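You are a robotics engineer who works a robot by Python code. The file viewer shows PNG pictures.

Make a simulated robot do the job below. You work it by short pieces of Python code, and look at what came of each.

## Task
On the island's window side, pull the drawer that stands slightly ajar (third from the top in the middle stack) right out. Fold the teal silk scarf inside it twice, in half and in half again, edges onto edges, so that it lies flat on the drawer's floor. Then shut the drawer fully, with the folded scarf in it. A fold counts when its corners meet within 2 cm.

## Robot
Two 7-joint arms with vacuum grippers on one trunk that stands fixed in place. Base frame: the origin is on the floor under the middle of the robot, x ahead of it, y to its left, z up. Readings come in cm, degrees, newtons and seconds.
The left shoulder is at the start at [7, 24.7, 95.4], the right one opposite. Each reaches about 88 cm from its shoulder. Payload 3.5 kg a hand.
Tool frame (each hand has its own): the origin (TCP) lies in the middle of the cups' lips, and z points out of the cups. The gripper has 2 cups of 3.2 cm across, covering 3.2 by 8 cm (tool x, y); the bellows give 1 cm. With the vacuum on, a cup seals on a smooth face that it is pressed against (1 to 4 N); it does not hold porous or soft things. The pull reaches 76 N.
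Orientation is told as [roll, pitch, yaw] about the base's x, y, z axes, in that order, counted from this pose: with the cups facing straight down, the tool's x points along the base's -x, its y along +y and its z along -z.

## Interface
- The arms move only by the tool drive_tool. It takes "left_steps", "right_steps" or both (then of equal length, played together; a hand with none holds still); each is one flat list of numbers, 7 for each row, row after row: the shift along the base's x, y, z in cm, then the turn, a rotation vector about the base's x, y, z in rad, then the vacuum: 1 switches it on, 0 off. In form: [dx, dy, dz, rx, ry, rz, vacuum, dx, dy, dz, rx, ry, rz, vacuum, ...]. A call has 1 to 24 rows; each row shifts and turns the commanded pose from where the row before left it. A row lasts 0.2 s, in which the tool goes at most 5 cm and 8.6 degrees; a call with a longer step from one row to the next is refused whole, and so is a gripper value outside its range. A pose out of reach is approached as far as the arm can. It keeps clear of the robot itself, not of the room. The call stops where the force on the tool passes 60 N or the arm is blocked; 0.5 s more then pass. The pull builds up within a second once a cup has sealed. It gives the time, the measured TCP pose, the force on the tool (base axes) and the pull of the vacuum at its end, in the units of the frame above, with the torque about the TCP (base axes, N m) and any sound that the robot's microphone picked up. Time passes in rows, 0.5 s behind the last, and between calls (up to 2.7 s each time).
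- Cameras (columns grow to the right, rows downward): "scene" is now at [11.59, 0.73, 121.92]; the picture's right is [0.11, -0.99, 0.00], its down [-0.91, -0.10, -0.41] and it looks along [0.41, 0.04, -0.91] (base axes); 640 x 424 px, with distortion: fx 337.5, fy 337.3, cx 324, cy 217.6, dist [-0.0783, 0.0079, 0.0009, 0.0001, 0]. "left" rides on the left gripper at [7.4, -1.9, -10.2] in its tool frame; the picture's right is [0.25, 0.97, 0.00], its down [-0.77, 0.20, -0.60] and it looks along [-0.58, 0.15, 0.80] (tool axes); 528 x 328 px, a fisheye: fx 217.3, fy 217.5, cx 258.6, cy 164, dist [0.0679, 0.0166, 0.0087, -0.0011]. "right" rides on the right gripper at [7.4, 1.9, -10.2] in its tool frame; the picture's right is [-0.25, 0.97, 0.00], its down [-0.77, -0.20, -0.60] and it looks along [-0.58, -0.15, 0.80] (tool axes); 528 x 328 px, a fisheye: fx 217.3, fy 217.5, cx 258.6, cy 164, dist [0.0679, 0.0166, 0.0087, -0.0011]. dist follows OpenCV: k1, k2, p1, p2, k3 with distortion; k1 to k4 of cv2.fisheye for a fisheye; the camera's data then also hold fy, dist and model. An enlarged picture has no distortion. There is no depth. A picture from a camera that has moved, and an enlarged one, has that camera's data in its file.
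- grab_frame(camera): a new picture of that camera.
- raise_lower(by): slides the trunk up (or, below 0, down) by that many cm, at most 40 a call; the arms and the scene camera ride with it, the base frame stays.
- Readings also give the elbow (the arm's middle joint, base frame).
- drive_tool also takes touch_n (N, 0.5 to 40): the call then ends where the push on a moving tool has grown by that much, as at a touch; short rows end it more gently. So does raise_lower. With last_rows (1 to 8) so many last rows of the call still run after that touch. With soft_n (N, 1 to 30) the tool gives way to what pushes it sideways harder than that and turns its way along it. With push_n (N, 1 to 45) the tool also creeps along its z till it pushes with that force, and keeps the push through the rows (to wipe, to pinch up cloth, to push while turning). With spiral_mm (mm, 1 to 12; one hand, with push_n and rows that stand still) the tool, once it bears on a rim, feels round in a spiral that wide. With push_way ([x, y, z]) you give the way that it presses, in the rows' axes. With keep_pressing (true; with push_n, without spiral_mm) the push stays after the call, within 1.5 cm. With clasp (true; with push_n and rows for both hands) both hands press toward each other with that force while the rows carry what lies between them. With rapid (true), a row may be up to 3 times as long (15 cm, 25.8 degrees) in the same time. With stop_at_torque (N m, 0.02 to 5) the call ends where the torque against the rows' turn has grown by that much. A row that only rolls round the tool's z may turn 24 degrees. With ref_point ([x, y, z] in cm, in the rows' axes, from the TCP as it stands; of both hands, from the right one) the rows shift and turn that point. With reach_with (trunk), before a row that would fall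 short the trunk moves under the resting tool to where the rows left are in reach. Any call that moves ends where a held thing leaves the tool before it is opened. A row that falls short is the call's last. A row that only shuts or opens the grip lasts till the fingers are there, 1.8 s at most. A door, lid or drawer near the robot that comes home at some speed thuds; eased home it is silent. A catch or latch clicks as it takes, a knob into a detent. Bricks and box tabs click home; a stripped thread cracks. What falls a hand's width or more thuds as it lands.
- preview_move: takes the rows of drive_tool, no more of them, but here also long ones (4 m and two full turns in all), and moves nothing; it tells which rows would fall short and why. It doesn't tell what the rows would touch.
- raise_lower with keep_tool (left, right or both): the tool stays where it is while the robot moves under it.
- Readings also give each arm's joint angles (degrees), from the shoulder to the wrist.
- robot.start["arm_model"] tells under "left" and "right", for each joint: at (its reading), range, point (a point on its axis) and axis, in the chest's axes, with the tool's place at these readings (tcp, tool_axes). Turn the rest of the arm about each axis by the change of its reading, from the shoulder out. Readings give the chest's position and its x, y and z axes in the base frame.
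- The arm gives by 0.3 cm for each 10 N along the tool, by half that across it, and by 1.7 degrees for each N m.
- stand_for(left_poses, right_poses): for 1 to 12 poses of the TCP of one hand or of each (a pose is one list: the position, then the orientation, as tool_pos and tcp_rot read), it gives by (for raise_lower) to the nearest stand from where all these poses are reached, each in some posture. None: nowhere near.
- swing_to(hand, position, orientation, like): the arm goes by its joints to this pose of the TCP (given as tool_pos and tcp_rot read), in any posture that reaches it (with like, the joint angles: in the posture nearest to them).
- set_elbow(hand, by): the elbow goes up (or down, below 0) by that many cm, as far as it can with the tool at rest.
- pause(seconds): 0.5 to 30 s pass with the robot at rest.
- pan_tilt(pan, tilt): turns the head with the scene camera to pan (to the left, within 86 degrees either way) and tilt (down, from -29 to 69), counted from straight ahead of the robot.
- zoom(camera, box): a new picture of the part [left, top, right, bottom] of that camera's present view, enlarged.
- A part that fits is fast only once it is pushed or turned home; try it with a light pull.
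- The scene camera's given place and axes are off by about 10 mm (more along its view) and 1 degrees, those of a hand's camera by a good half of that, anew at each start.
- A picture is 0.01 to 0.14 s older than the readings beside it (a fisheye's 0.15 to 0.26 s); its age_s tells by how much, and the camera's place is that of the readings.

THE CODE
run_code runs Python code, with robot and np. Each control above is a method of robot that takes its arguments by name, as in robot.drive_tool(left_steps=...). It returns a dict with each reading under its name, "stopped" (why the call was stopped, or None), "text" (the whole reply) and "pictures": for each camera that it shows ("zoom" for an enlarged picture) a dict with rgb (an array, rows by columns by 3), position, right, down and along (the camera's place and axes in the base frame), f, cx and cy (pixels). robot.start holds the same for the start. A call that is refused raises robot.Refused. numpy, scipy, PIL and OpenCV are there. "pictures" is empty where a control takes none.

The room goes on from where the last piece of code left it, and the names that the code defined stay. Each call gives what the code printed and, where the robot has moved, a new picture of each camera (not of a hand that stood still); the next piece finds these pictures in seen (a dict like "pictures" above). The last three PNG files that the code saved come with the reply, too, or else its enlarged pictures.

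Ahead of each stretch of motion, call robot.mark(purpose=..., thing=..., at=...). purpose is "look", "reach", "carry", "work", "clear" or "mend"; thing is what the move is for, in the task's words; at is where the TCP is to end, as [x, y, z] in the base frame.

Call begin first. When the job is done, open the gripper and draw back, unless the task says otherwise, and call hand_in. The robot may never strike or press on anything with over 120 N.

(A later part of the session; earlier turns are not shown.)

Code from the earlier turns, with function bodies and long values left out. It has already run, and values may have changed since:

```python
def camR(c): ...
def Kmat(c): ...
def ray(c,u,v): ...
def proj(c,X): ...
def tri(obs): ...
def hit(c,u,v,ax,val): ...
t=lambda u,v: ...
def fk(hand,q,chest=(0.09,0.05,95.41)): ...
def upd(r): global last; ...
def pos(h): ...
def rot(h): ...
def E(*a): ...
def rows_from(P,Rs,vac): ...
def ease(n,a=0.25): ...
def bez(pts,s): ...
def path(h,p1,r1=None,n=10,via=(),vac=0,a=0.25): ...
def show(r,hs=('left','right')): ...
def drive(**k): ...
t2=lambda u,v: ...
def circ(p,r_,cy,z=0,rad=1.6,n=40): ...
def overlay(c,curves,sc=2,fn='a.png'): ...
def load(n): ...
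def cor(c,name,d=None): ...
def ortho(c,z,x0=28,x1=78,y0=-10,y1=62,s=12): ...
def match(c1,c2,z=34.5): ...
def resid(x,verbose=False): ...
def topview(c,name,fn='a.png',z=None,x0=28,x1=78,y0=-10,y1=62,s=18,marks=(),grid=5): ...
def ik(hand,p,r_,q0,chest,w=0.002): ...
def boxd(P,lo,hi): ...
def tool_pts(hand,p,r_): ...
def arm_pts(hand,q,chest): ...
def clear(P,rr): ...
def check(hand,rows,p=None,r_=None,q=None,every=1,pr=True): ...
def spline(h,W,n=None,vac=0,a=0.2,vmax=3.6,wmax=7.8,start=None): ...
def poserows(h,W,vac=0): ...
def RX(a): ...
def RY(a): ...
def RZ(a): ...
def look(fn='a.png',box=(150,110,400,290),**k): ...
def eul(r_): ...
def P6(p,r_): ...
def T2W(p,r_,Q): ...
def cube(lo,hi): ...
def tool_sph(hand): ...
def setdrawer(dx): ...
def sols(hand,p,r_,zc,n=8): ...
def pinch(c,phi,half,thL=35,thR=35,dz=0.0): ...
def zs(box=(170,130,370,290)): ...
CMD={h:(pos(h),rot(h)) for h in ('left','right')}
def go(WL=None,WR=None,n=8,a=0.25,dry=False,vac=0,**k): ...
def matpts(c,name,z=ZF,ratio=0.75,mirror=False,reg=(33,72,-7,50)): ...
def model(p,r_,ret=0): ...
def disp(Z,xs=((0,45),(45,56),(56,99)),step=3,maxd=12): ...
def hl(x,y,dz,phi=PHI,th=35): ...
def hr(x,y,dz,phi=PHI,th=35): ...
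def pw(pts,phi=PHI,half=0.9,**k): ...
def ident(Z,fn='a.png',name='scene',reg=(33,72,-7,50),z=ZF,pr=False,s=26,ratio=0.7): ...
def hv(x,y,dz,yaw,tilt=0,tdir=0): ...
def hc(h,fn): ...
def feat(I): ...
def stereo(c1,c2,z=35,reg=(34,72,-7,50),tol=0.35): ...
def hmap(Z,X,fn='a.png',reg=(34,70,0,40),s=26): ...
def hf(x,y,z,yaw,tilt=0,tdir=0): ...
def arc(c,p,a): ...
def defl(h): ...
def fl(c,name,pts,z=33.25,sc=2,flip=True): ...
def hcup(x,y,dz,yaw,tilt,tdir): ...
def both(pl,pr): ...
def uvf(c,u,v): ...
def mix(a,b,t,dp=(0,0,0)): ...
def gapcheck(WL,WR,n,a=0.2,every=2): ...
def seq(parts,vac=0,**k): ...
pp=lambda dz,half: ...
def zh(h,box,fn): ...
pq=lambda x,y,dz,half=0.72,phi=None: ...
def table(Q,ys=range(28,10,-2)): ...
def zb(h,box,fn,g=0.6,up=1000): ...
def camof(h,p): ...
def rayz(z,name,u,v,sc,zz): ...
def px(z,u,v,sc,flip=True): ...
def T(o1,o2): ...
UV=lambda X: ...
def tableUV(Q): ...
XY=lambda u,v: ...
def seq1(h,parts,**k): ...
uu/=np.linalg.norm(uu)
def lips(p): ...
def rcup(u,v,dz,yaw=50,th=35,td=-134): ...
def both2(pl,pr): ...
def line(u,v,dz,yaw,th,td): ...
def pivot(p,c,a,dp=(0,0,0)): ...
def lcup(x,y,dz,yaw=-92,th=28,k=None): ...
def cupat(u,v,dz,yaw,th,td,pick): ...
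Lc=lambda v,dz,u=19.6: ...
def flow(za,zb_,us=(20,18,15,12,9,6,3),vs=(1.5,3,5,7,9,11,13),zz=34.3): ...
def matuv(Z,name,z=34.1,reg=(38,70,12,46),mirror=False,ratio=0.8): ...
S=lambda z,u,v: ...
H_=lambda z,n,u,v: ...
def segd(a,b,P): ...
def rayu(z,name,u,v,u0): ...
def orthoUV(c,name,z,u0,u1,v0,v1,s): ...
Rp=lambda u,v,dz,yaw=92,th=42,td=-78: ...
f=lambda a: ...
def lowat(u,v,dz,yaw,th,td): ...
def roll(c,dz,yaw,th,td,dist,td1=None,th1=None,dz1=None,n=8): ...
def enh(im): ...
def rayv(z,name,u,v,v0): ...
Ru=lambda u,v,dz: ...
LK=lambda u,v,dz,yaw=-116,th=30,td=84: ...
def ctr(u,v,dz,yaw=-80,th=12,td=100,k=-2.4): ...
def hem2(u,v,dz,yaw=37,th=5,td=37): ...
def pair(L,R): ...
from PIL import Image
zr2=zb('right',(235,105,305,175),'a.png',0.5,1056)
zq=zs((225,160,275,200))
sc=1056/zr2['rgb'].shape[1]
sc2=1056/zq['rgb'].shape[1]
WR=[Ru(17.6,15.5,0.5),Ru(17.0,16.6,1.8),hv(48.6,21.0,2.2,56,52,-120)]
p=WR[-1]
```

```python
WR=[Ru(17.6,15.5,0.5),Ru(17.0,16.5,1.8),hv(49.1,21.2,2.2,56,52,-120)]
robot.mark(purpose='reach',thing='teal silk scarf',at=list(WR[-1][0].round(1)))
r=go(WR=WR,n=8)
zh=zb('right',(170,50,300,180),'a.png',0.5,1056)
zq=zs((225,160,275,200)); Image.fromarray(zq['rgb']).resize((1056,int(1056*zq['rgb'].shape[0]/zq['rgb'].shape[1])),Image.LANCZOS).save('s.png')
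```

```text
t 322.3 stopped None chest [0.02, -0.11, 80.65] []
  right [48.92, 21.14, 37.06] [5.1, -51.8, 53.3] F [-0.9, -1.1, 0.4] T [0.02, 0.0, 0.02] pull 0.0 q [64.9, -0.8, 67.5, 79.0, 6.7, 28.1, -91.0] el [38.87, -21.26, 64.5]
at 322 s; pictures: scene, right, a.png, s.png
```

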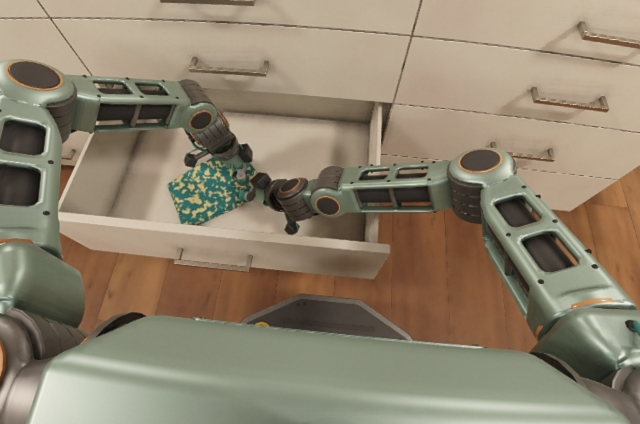

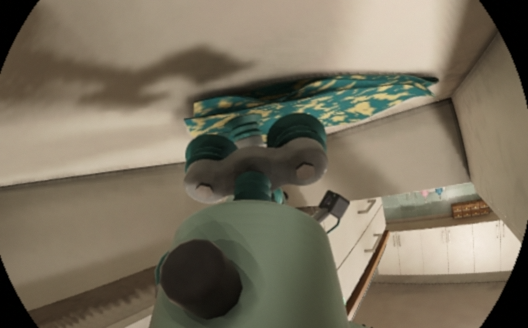

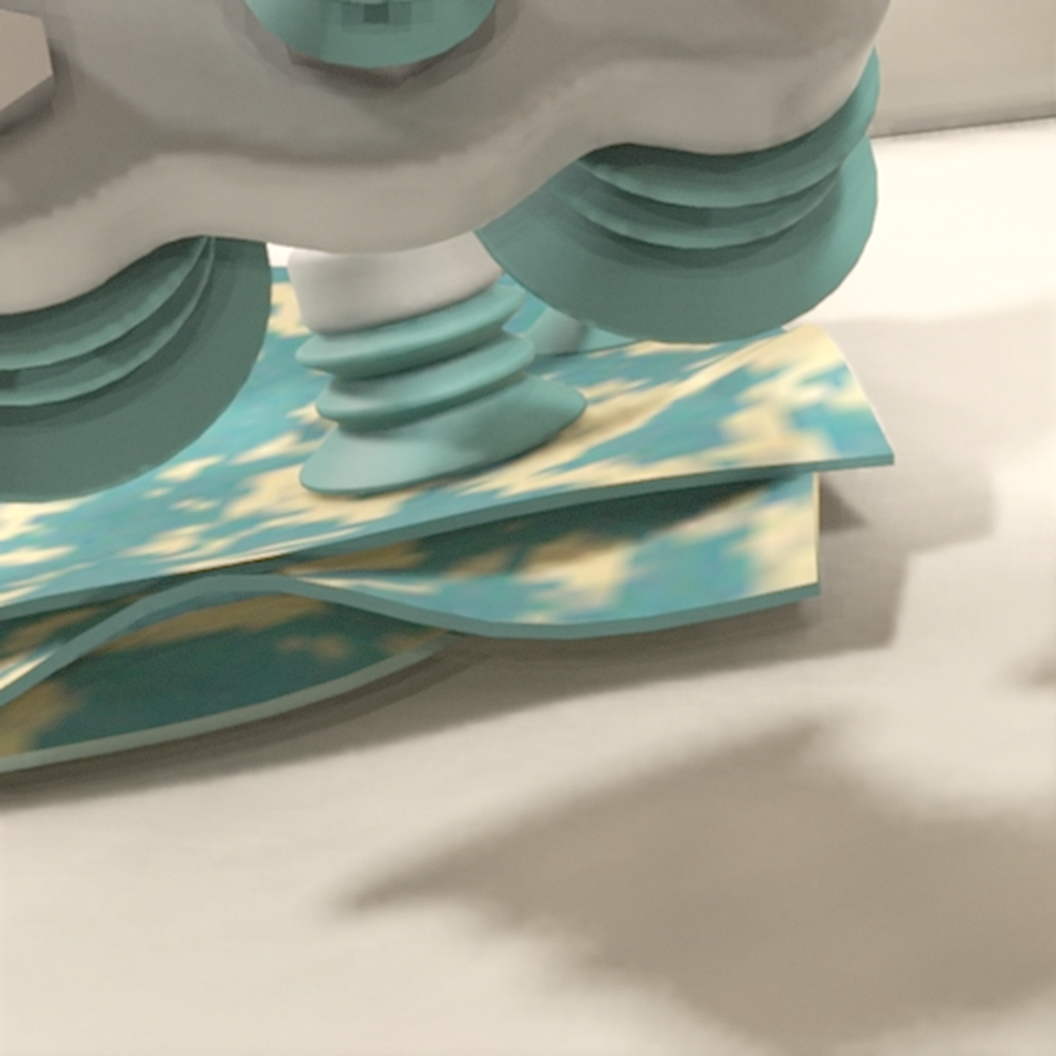

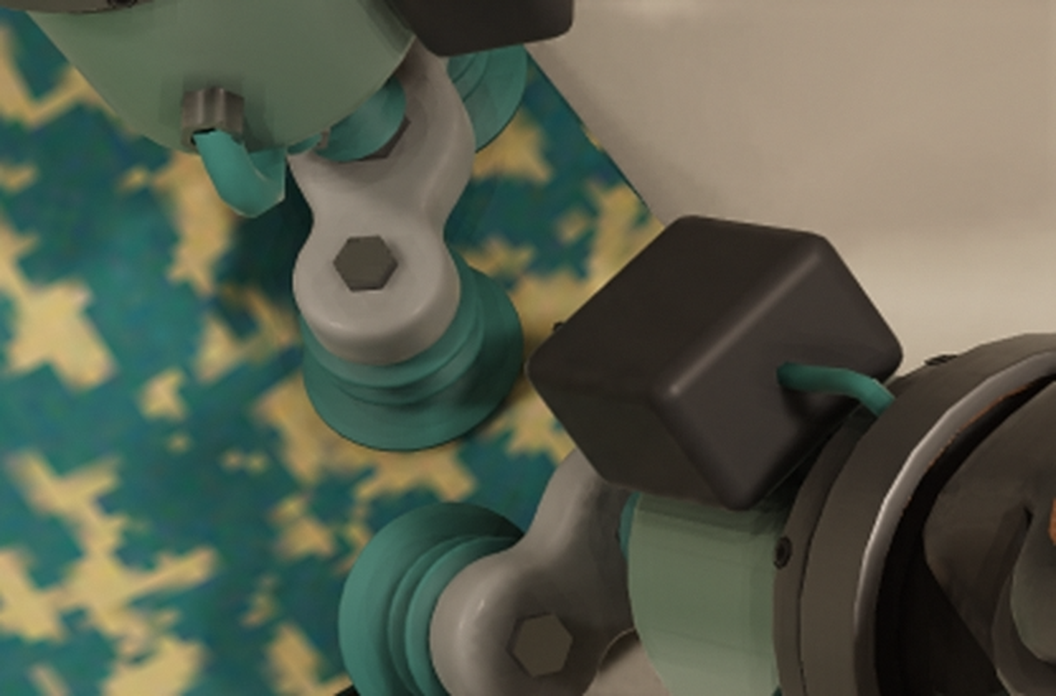

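```python
zh2=zb('right',(180,85,255,135),'a.png',0.45,1400)
print(zh2['rgb'].shape, UV(zh['position']))
sc=1056/zh['rgb'].shape[1]
for zz in (33.5,33.8,34.1,34.4,34.7,35): print(zz,'TR',np.round(UV(rayz(zh,'right',893,460,sc,zz)),1),'BR',np.round(UV(rayz(zh,'right',818,590,sc,zz)),1))
print('shadow',np.round(UV(rayz(zh,'right',865,525,sc,33.3)),1))
print('BL hem',[np.round(UV(rayz(zh,'right',u,v,sc,33.55)),1) for u,v in [(5,765),(150,735),(280,705),(380,668),(445,640)]])
zl=zb('left',(150,130,280,230),'l.png',0.6,1056)
```

```text
(528, 528, 3) [16.4 29.2  4.2]
33.5 TR [19.2 14.   0.2] BR [17.9 16.5  0.2]
33.8 TR [19.  14.9  0.5] BR [17.8 17.3  0.5]
34.1 TR [18.8 15.8  0.8] BR [17.7 18.   0.8]
34.4 TR [18.6 16.7  1.1] BR [17.6 18.7  1.1]
34.7 TR [18.5 17.6  1.4] BR [17.5 19.5  1.4]
35 TR [18.3 18.5  1.7] BR [17.4 20.2  1.7]
shadow [18.6 14.9  0. ]
BL hem [array([11.5, 16.6,  0.2]), array([12.7, 16.6,  0.2]), array([13.8, 16.6,  0.2]), array([14.5, 16.3,  0.2]), array([15.1, 16. ,  0.2])]
at 322 s; pictures: a.png, l.png
```

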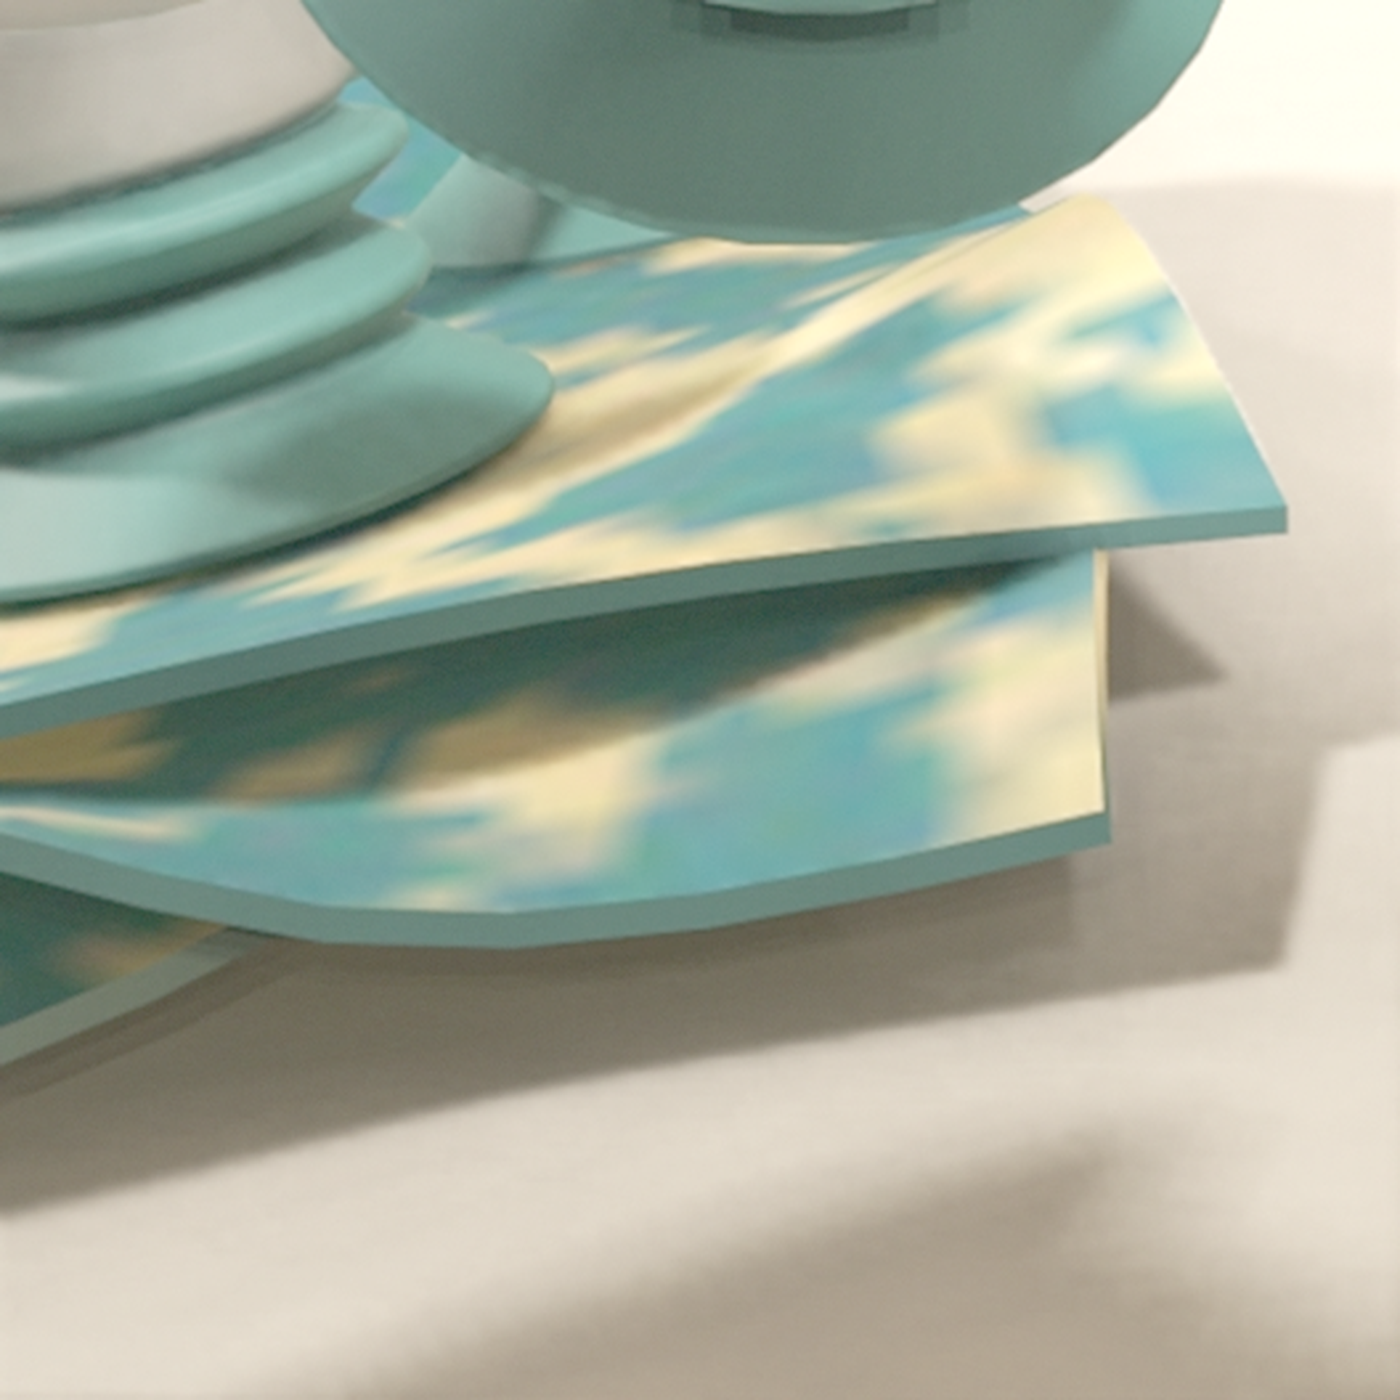

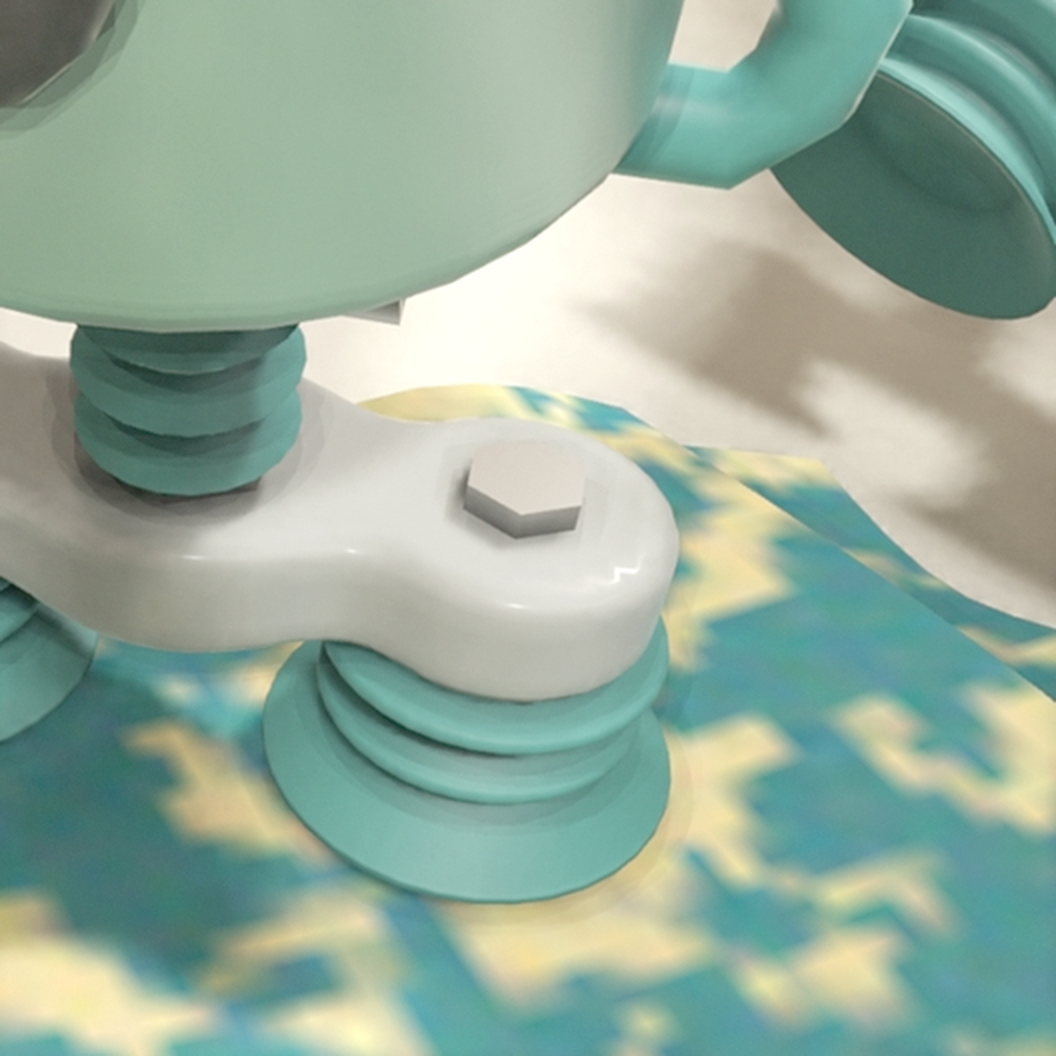

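```python
def HB(z,name,u,v,W):
    sc=W/z['rgb'].shape[1]; H0,W0=z['rgb'].shape[:2]; return (cor(z,name),W0-1-((u+.5)/sc-.5),H0-1-((v+.5)/sc-.5))
for nm,a,b in (('TR',(625,408),(1287,507)),('BR',(826,458),(1106,812))):
    o=T(HB(zl,'left',*a,1056),HB(zh2,'right',*b,1400)); print(nm,o)
sc=1400/528
for u,v in [(1115,555),(1200,545),(1280,535),(1115,700),(1220,675),(1075,945)]: print(np.round(UV(rayz(zh2,'right',u,v,sc,33.3)),1))
```

```text
TR (array([52.74, 19.41, 34.  ]), np.float64(0.18668568149177658))
BR (array([50.71, 18.96, 33.78]), np.float64(0.1869231696518128))
[18.6 13.4  0. ]
[18.9 13.5  0. ]
[19.2 13.6  0. ]
[18.3 14.9  0. ]
[18.6 14.9  0. ]
[17.7 16.8  0. ]
at 322 s; pictures: none, as the robot has not moved
```

```python
def dozer(vB,dz,uB=17.0,yaw=51,th=46):
    p=hv(0,0,dz,yaw,th,yaw-180); l=max(lips(p),key=lambda q:q[:2]@uu); return (p[0]+np.r_[XY(uB,vB)-l[:2],0],p[1])
def guide(u,v,dz,yaw=-116,th=10):
    return ctr(u,v,dz,yaw,th,yaw+180,k=2.4)
G=guide(17.0,9.4,0.45)
print([np.round(UV(G[0]+G[1].apply([0,k,0])),1) for k in (2.4,-2.4)],[np.round(UV(l),1) for l in lips(G)])
for vB in (17.2,15.7,14.6):
    D=dozer(vB,-0.2); print([np.round(UV(l),1) for l in lips(D)]); pair(G,D)
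WL=[ctr(15.7,11.1,0.9),ctr(14.2,11.0,1.7,-98,11,82),guide(17.0,9.4,1.4),G]
WR=[dozer(17.5,1.3),dozer(17.3,0.3),dozer(17.2,-0.2)]
gapcheck(WL,WR,10,a=0.25)
```

```text
[array([17. ,  9.4,  0.8]), array([12.5, 11.1,  0.8])] [array([16.5,  7.9,  0.6]), array([12. ,  9.6,  0.6])]
[array([12.2, 17.8, -0.1]), array([17. , 17.2, -0.1])]
gap 2.8 (11, 11) L (5.0, 'h2', 14) [  91.   29.   43.   83.   39.  -15. -150.] 0.0 R (1.0, 'front', 17) [ 62.  -5.  70.  75.  15.  36. -87.] 0.0
[array([12.2, 16.3, -0.1]), array([17. , 15.7, -0.1])]
gap 1.3 (11, 11) L (5.0, 'h2', 14) [  91.   29.   43.   83.   39.  -15. -150.] 0.0 R (2.1, 'front', 17) [ 62.  -7.  70.  71.  16.  34. -87.] 0.0
[array([12.2, 15.2, -0.1]), array([17. , 14.6, -0.1])]
gap 0.2 (11, 11) L (5.0, 'h2', 14) [  91.   29.   43.   83.   39.  -15. -150.] 0.0 R (2.6, 'front', 10) [ 62.  -9.  71.  68.  16.  32. -87.] 0.0
2 [55.5 25.  34.8] [48.8 21.2 37. ] gap 3.7 (4.7, 'h2', 14) (2.1, 'front', 17) err 0.0 0.0
4 [54.9 25.2 35.4] [48.4 21.3 36.7] gap 4.2 (4.5, 'h2', 15) (1.2, 'front', 17) err 0.0 0.0
6 [54.1 25.5 35.4] [48.3 21.5 36.1] gap 4.1 (4.5, 'h2', 15) (0.8, 'front', 17) err 0.0 0.0
8 [53.1 25.8 35.2] [48.4 21.7 35. ] gap 3.0 (4.9, 'h2', 15) (0.9, 'front', 17) err 0.0 0.0
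10 [53.1 25.8 34.1] [48.5 21.7 34.4] gap 2.8 (5.0, 'h2', 14) (1.0, 'front', 17) err 0.0 0.0
every row is in reach
at 322 s; pictures: scene
```

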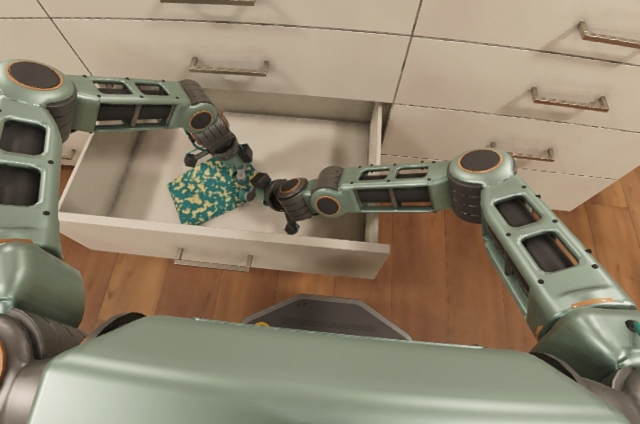

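```python
def dozer(vB,dz,uB=17.2,yaw=55,th=45):
    p=hv(0,0,dz,yaw,th,yaw-180); l=max(lips(p),key=lambda q:q[:2]@uu); return (p[0]+np.r_[XY(uB,vB)-l[:2],0],p[1])
G=guide(17.0,9.3,0.45)
for vB in (17.1,15.7,14.5):
    D=dozer(vB,-0.2); print([np.round(UV(l),1) for l in lips(D)]); pair(G,D)
WL=[ctr(15.7,11.1,0.9),ctr(14.2,11.0,1.7,-98,11,82),guide(17.0,9.3,1.4),G]
WR=[dozer(17.2,1.3),dozer(17.15,0.3),dozer(17.1,-0.2)]
gapcheck(WL,WR,10,a=0.25)
```

```text
[array([12.5, 18. , -0.1]), array([17.2, 17.1, -0.1])]
gap 2.8 (11, 11) L (5.0, 'h2', 14) [  91.   29.   43.   82.   39.  -15. -150.] 0.0 R (1.9, 'front', 17) [ 64.  -5.  69.  74.  16.  32. -87.] 0.0
[array([12.5, 16.6, -0.1]), array([17.2, 15.7, -0.1])]
gap 1.4 (11, 11) L (5.0, 'h2', 14) [  91.   29.   43.   82.   39.  -15. -150.] 0.0 R (2.9, 'front', 17) [ 64.  -7.  69.  71.  17.  30. -88.] 0.0
[array([12.5, 15.4, -0.1]), array([17.2, 14.5, -0.1])]
gap 0.2 (11, 11) L (5.0, 'h2', 14) [  91.   29.   43.   82.   39.  -15. -150.] 0.0 R (3.5, 'front', 10) [ 64.  -9.  70.  67.  17.  28. -88.] 0.0
2 [55.5 25.  34.8] [48.9 21.3 37. ] gap 3.6 (4.7, 'h2', 14) (2.5, 'front', 17) err 0.0 0.0
4 [54.9 25.2 35.4] [48.6 21.4 36.6] gap 3.9 (4.5, 'h2', 15) (2.1, 'front', 17) err 0.0 0.0
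6 [54.1 25.5 35.4] [48.5 21.5 36. ] gap 3.7 (4.5, 'h2', 15) (1.9, 'front', 17) err 0.0 0.0
8 [53.2 25.9 35.2] [48.5 21.6 34.9] gap 2.9 (4.8, 'h2', 15) (1.9, 'front', 17) err 0.0 0.0
10 [53.2 25.9 34.1] [48.5 21.6 34.3] gap 2.8 (5.0, 'h2', 14) (1.9, 'front', 17) err 0.0 0.0
every row is in reach
at 322 s; pictures: scene
```

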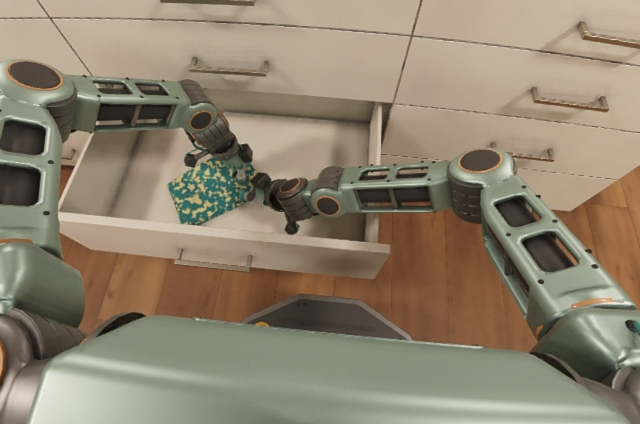

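```python
robot.mark(purpose='reach',thing='teal silk scarf',at=list(WR[-1][0].round(1)))
r=go(WL=WL,WR=WR,n=10)
z19=zs((165,130,305,230)); Image.fromarray(z19['rgb']).save('s.png')
zd0=zb('right',(170,70,350,190),'a.png',0.5,1056)
```

```text
t 324.6 stopped None chest [0.05, 0.03, 80.24] []
  left [53.04, 25.82, 33.97] [0.0, -10.2, -115.8] F [-0.4, -0.1, 0.4] T [0.04, 0.03, -0.01] pull 0.0 q [91.2, 29.4, 42.1, 82.5, 37.8, -15.3, -149.4] el [38.97, 40.25, 78.59]
  right [48.65, 21.54, 34.38] [-0.2, -45.2, 55.0] F [0.3, 0.0, 0.0] T [0.04, 0.0, -0.01] pull 0.1 q [64.7, -5.4, 67.7, 74.6, 15.8, 31.6, -86.4] el [38.15, -18.41, 64.12]
at 325 s; pictures: scene, right, left, s.png, a.png
```

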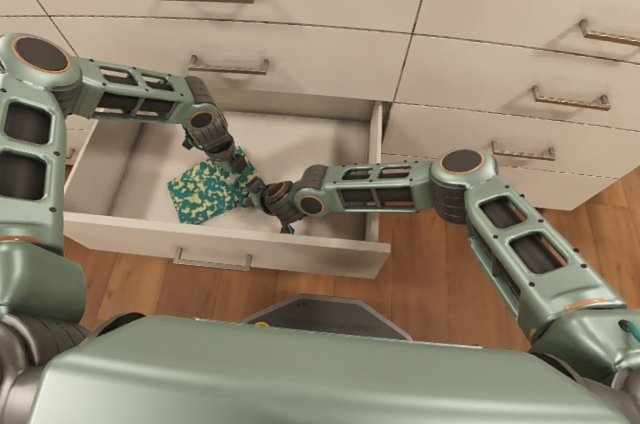

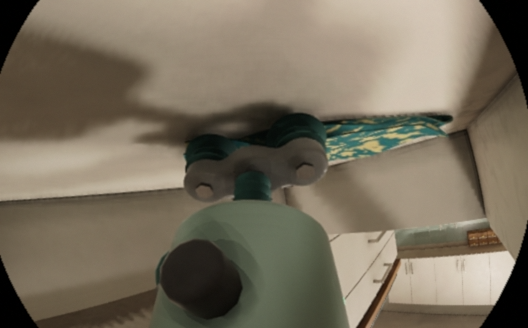

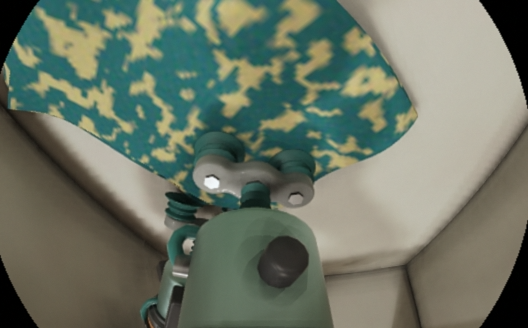

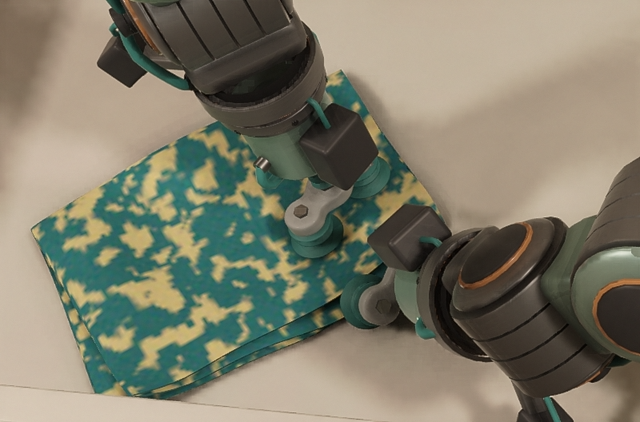

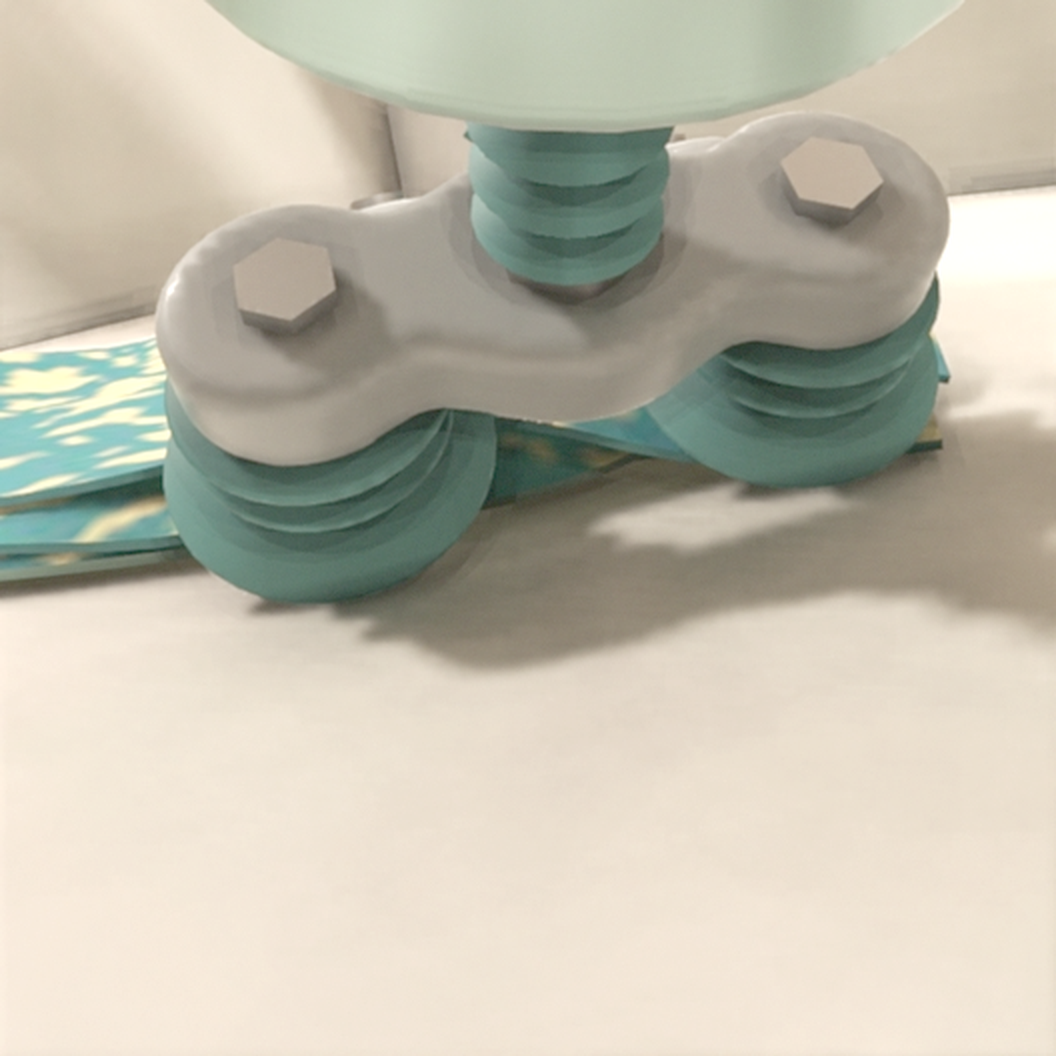

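```python
WR=[dozer(16.9,-0.33),dozer(15.6,-0.33)]
robot.mark(purpose='work',thing='teal silk scarf',at=list(WR[-1][0].round(1)))
r=go(WR=WR,n=6)
z20=zs((165,130,305,230)); Image.fromarray(z20['rgb']).save('s.png')
flow(z19,z20)
zd1=zb('right',(170,70,350,190),'a.png',0.5,1056)
```

```text
t 326.5 stopped None chest [0.04, 0.03, 80.24] []
  right [49.67, 22.51, 34.31] [-0.2, -45.2, 55.0] F [0.2, -0.7, 1.1] T [0.0, 0.02, -0.01] pull 0.0 q [64.6, -7.5, 67.8, 70.3, 16.2, 29.2, -86.3] el [38.17, -17.19, 64.36]
u\v (1.5, 3, 5, 7, 9, 11, 13)
20  -0.0,-0.0    0.0,-0.0   -0.0, 0.0    0.0,-0.0   -0.0, 0.0    0.0,-0.4    0.2,-1.1 
18   0.0,-0.0    0.0,-0.0    0.0,-0.0    0.0,-0.0    0.0,-0.0   -1.1, 5.4?   0.9,-3.9?
15  -0.0,-0.0    0.0,-0.0    0.0,-0.0    0.0,-0.0    0.0,-0.0    0.0,-0.1   -0.2,-0.2?
12  -0.0,-0.0   -0.0,-0.0   -0.0,-0.0   -0.0,-0.0   -0.0,-0.0   -0.3,-0.3    0.0,-0.1 
9  -0.0,-0.0   -0.0,-0.0   -0.0,-0.0   -0.0,-0.0   -0.0,-0.0   -0.0,-0.0    0.0,-0.1 
6  -0.0,-0.0   -0.0,-0.0   -0.0,-0.0   -0.0,-0.0   -0.0,-0.0   -0.0,-0.0    0.0,-0.0 
3  -0.0,-0.0   -0.0,-0.0   -0.0,-0.0   -0.0,-0.0   -0.0,-0.0   -0.0,-0.0    0.0,-0.0
at 327 s; pictures: scene, right, s.png, a.png
```

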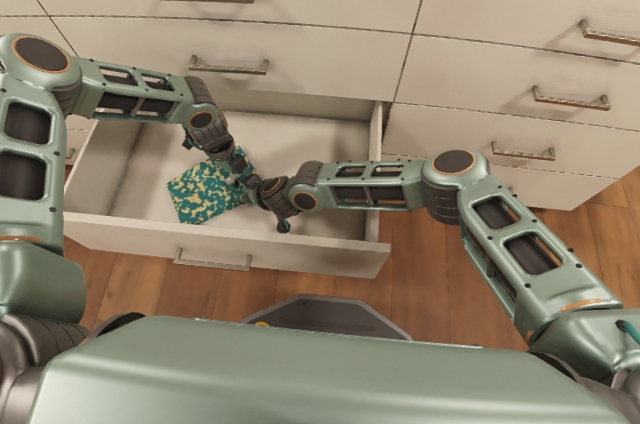

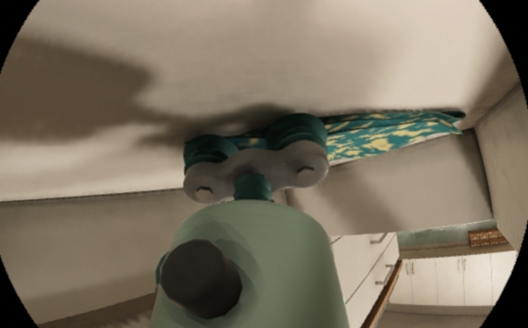

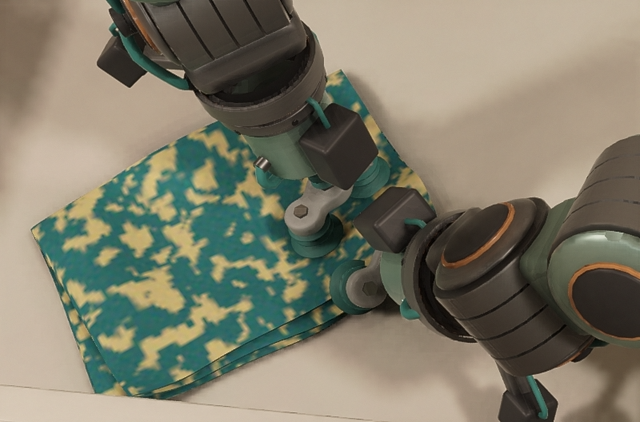

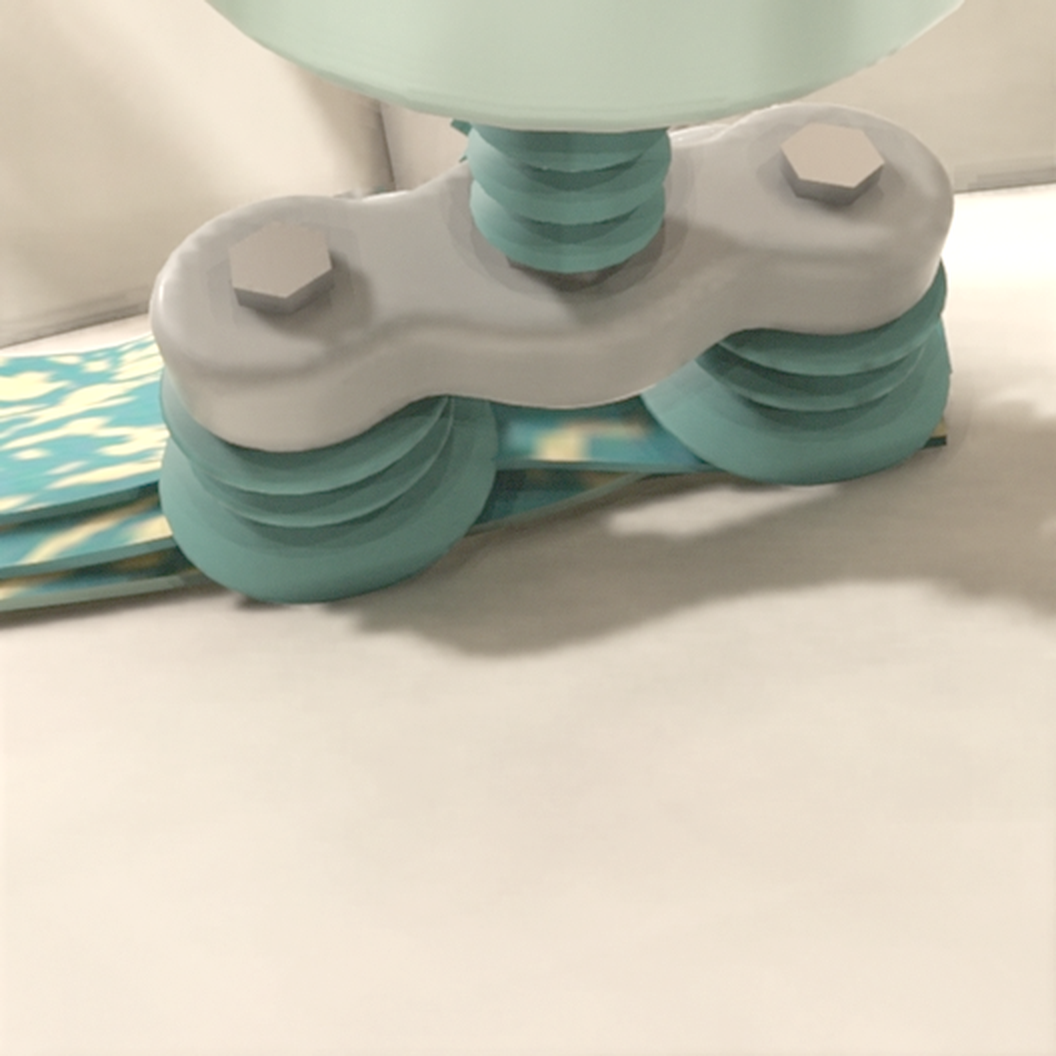

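```python
WR=[dozer(14.45,-0.31)]
robot.mark(purpose='work',thing='teal silk scarf',at=list(WR[-1][0].round(1)))
r=go(WR=WR,n=5)
z21=zs((165,130,305,230)); Image.fromarray(z21['rgb']).save('s.png')
flow(z20,z21)
zd2=zb('right',(170,70,350,190),'a.png',0.5,1056)
zl=zb('left',(140,100,380,240),'l.png',0.6,1056)
```

```text
t 327.8 stopped None chest [0.04, 0.03, 80.24] []
  right [50.27, 23.26, 34.21] [-0.2, -45.2, 55.0] F [-1.9, -0.1, 0.5] T [0.03, 0.01, -0.02] pull 0.1 q [64.6, -9.0, 67.9, 67.4, 16.5, 27.7, -86.3] el [38.19, -16.34, 64.24]
u\v (1.5, 3, 5, 7, 9, 11, 13)
20   0.0,-0.3   -0.0,-0.3   -0.0,-0.2    0.0,-0.3    0.0,-0.3    0.0,-0.5    0.0,-0.7 
18  -0.0,-0.0   -0.0,-0.1   -0.0,-0.0   -0.0,-0.0    0.1,-0.1    0.5,-0.6?  -0.0,-1.1 
15  -0.0,-0.0   -0.0,-0.0   -0.0,-0.0   -0.0,-0.0   -0.1,-0.1    0.1,-0.1   -0.0,-0.7 
12  -0.1,-0.2   -0.1,-0.2   -0.0,-0.0   -0.0,-0.2   -0.0,-0.0   -0.1,-0.1   -0.0,-0.1?
9  -0.1,-0.2   -0.1,-0.2   -0.1,-0.2   -0.0,-0.2   -0.0,-0.2    0.0,-0.2    0.1,-0.2 
6  -0.1,-0.1   -0.1,-0.1   -0.1,-0.1   -0.0,-0.1   -0.0,-0.1    0.0,-0.2    0.1,-0.1 
3  -0.1,-0.1   -0.1,-0.1   -0.1,-0.1   -0.0,-0.1   -0.0,-0.1    0.0,-0.1    0.1,-0.1
at 328 s; pictures: scene, right, s.png, a.png, l.png
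```

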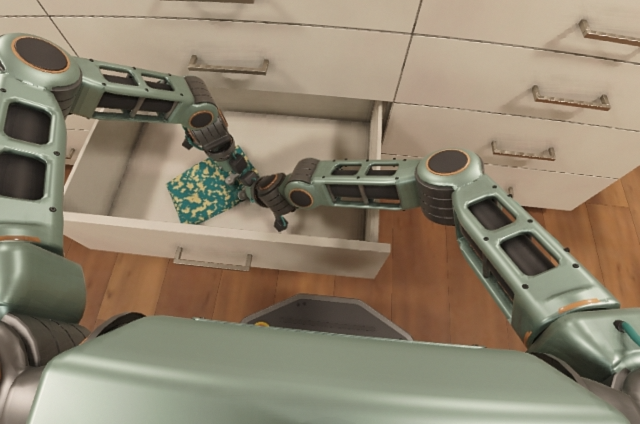

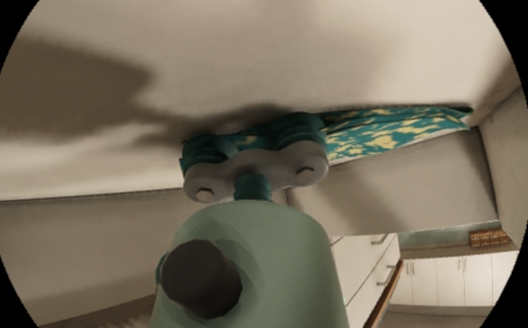

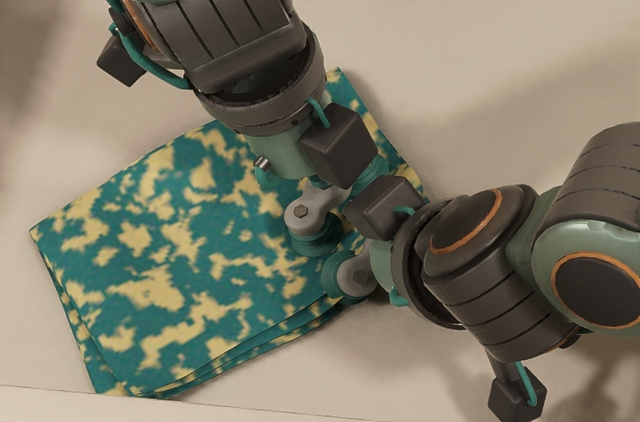

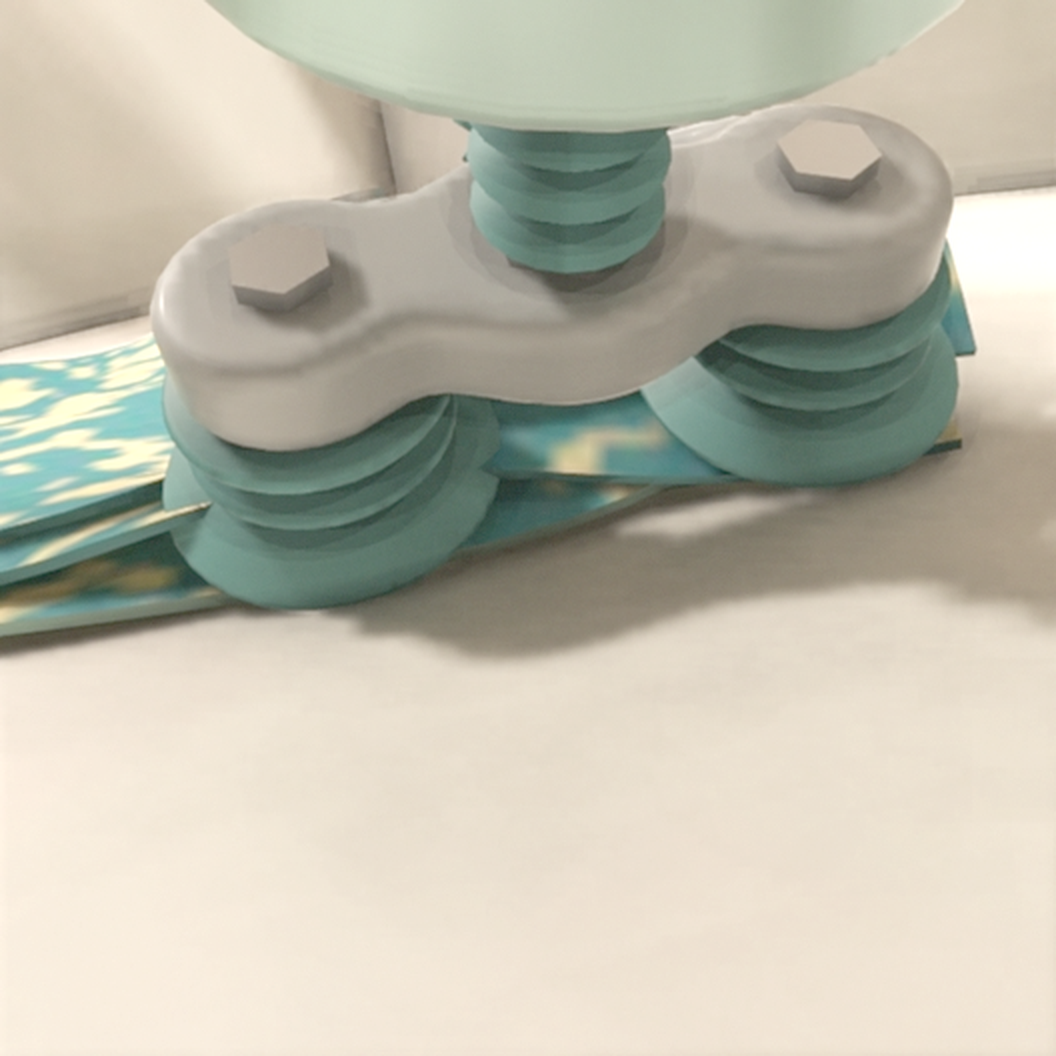

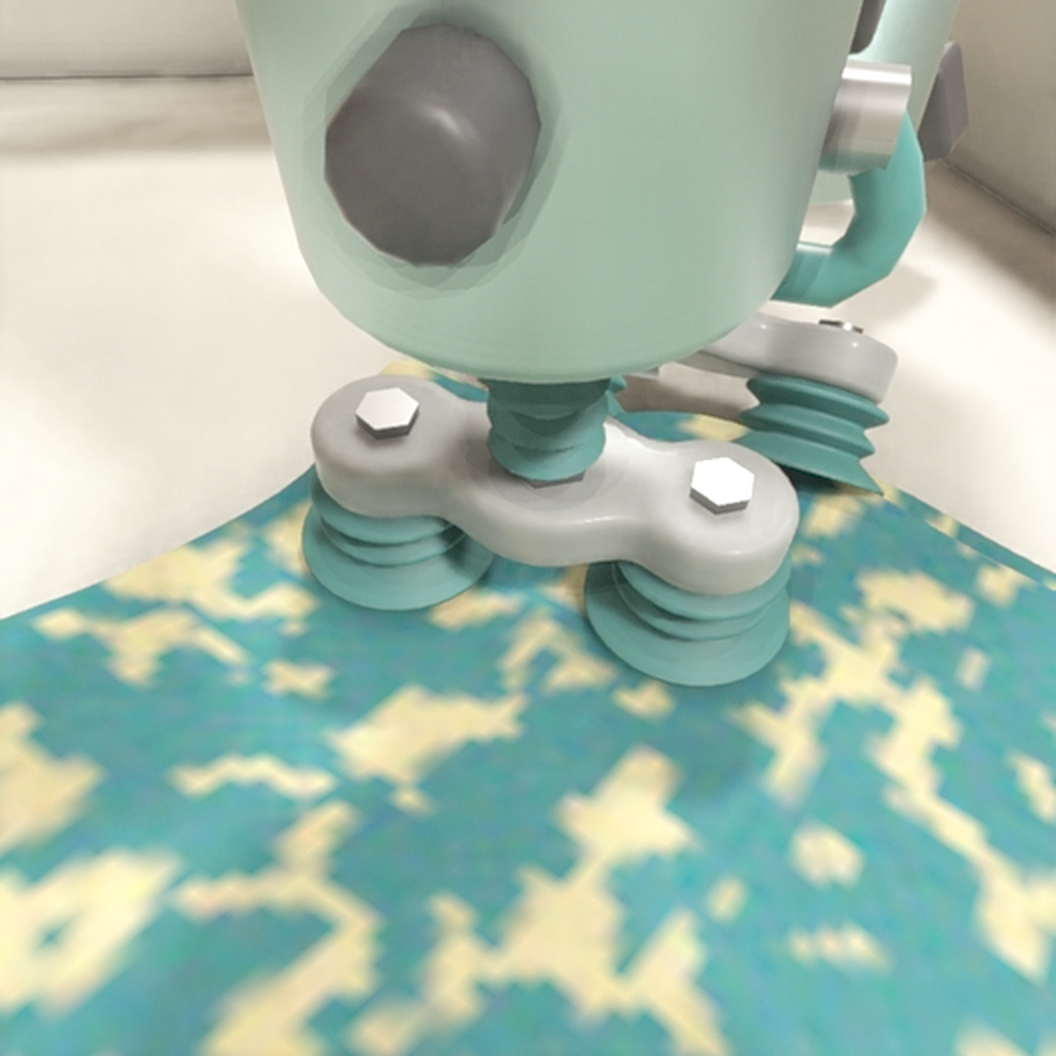

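```python
zd3=zb('right',(150,125,220,195),'a.png',0.5,1056)
zl2=zb('left',(245,165,315,215),'l.png',0.6,1056)
zq=zs((225,160,275,200)); Image.fromarray(zq['rgb']).resize((1056,int(1056*zq['rgb'].shape[0]/zq['rgb'].shape[1])),Image.LANCZOS).save('s.png')
```

```text
at 328 s; pictures: a.png, l.png, s.png
```

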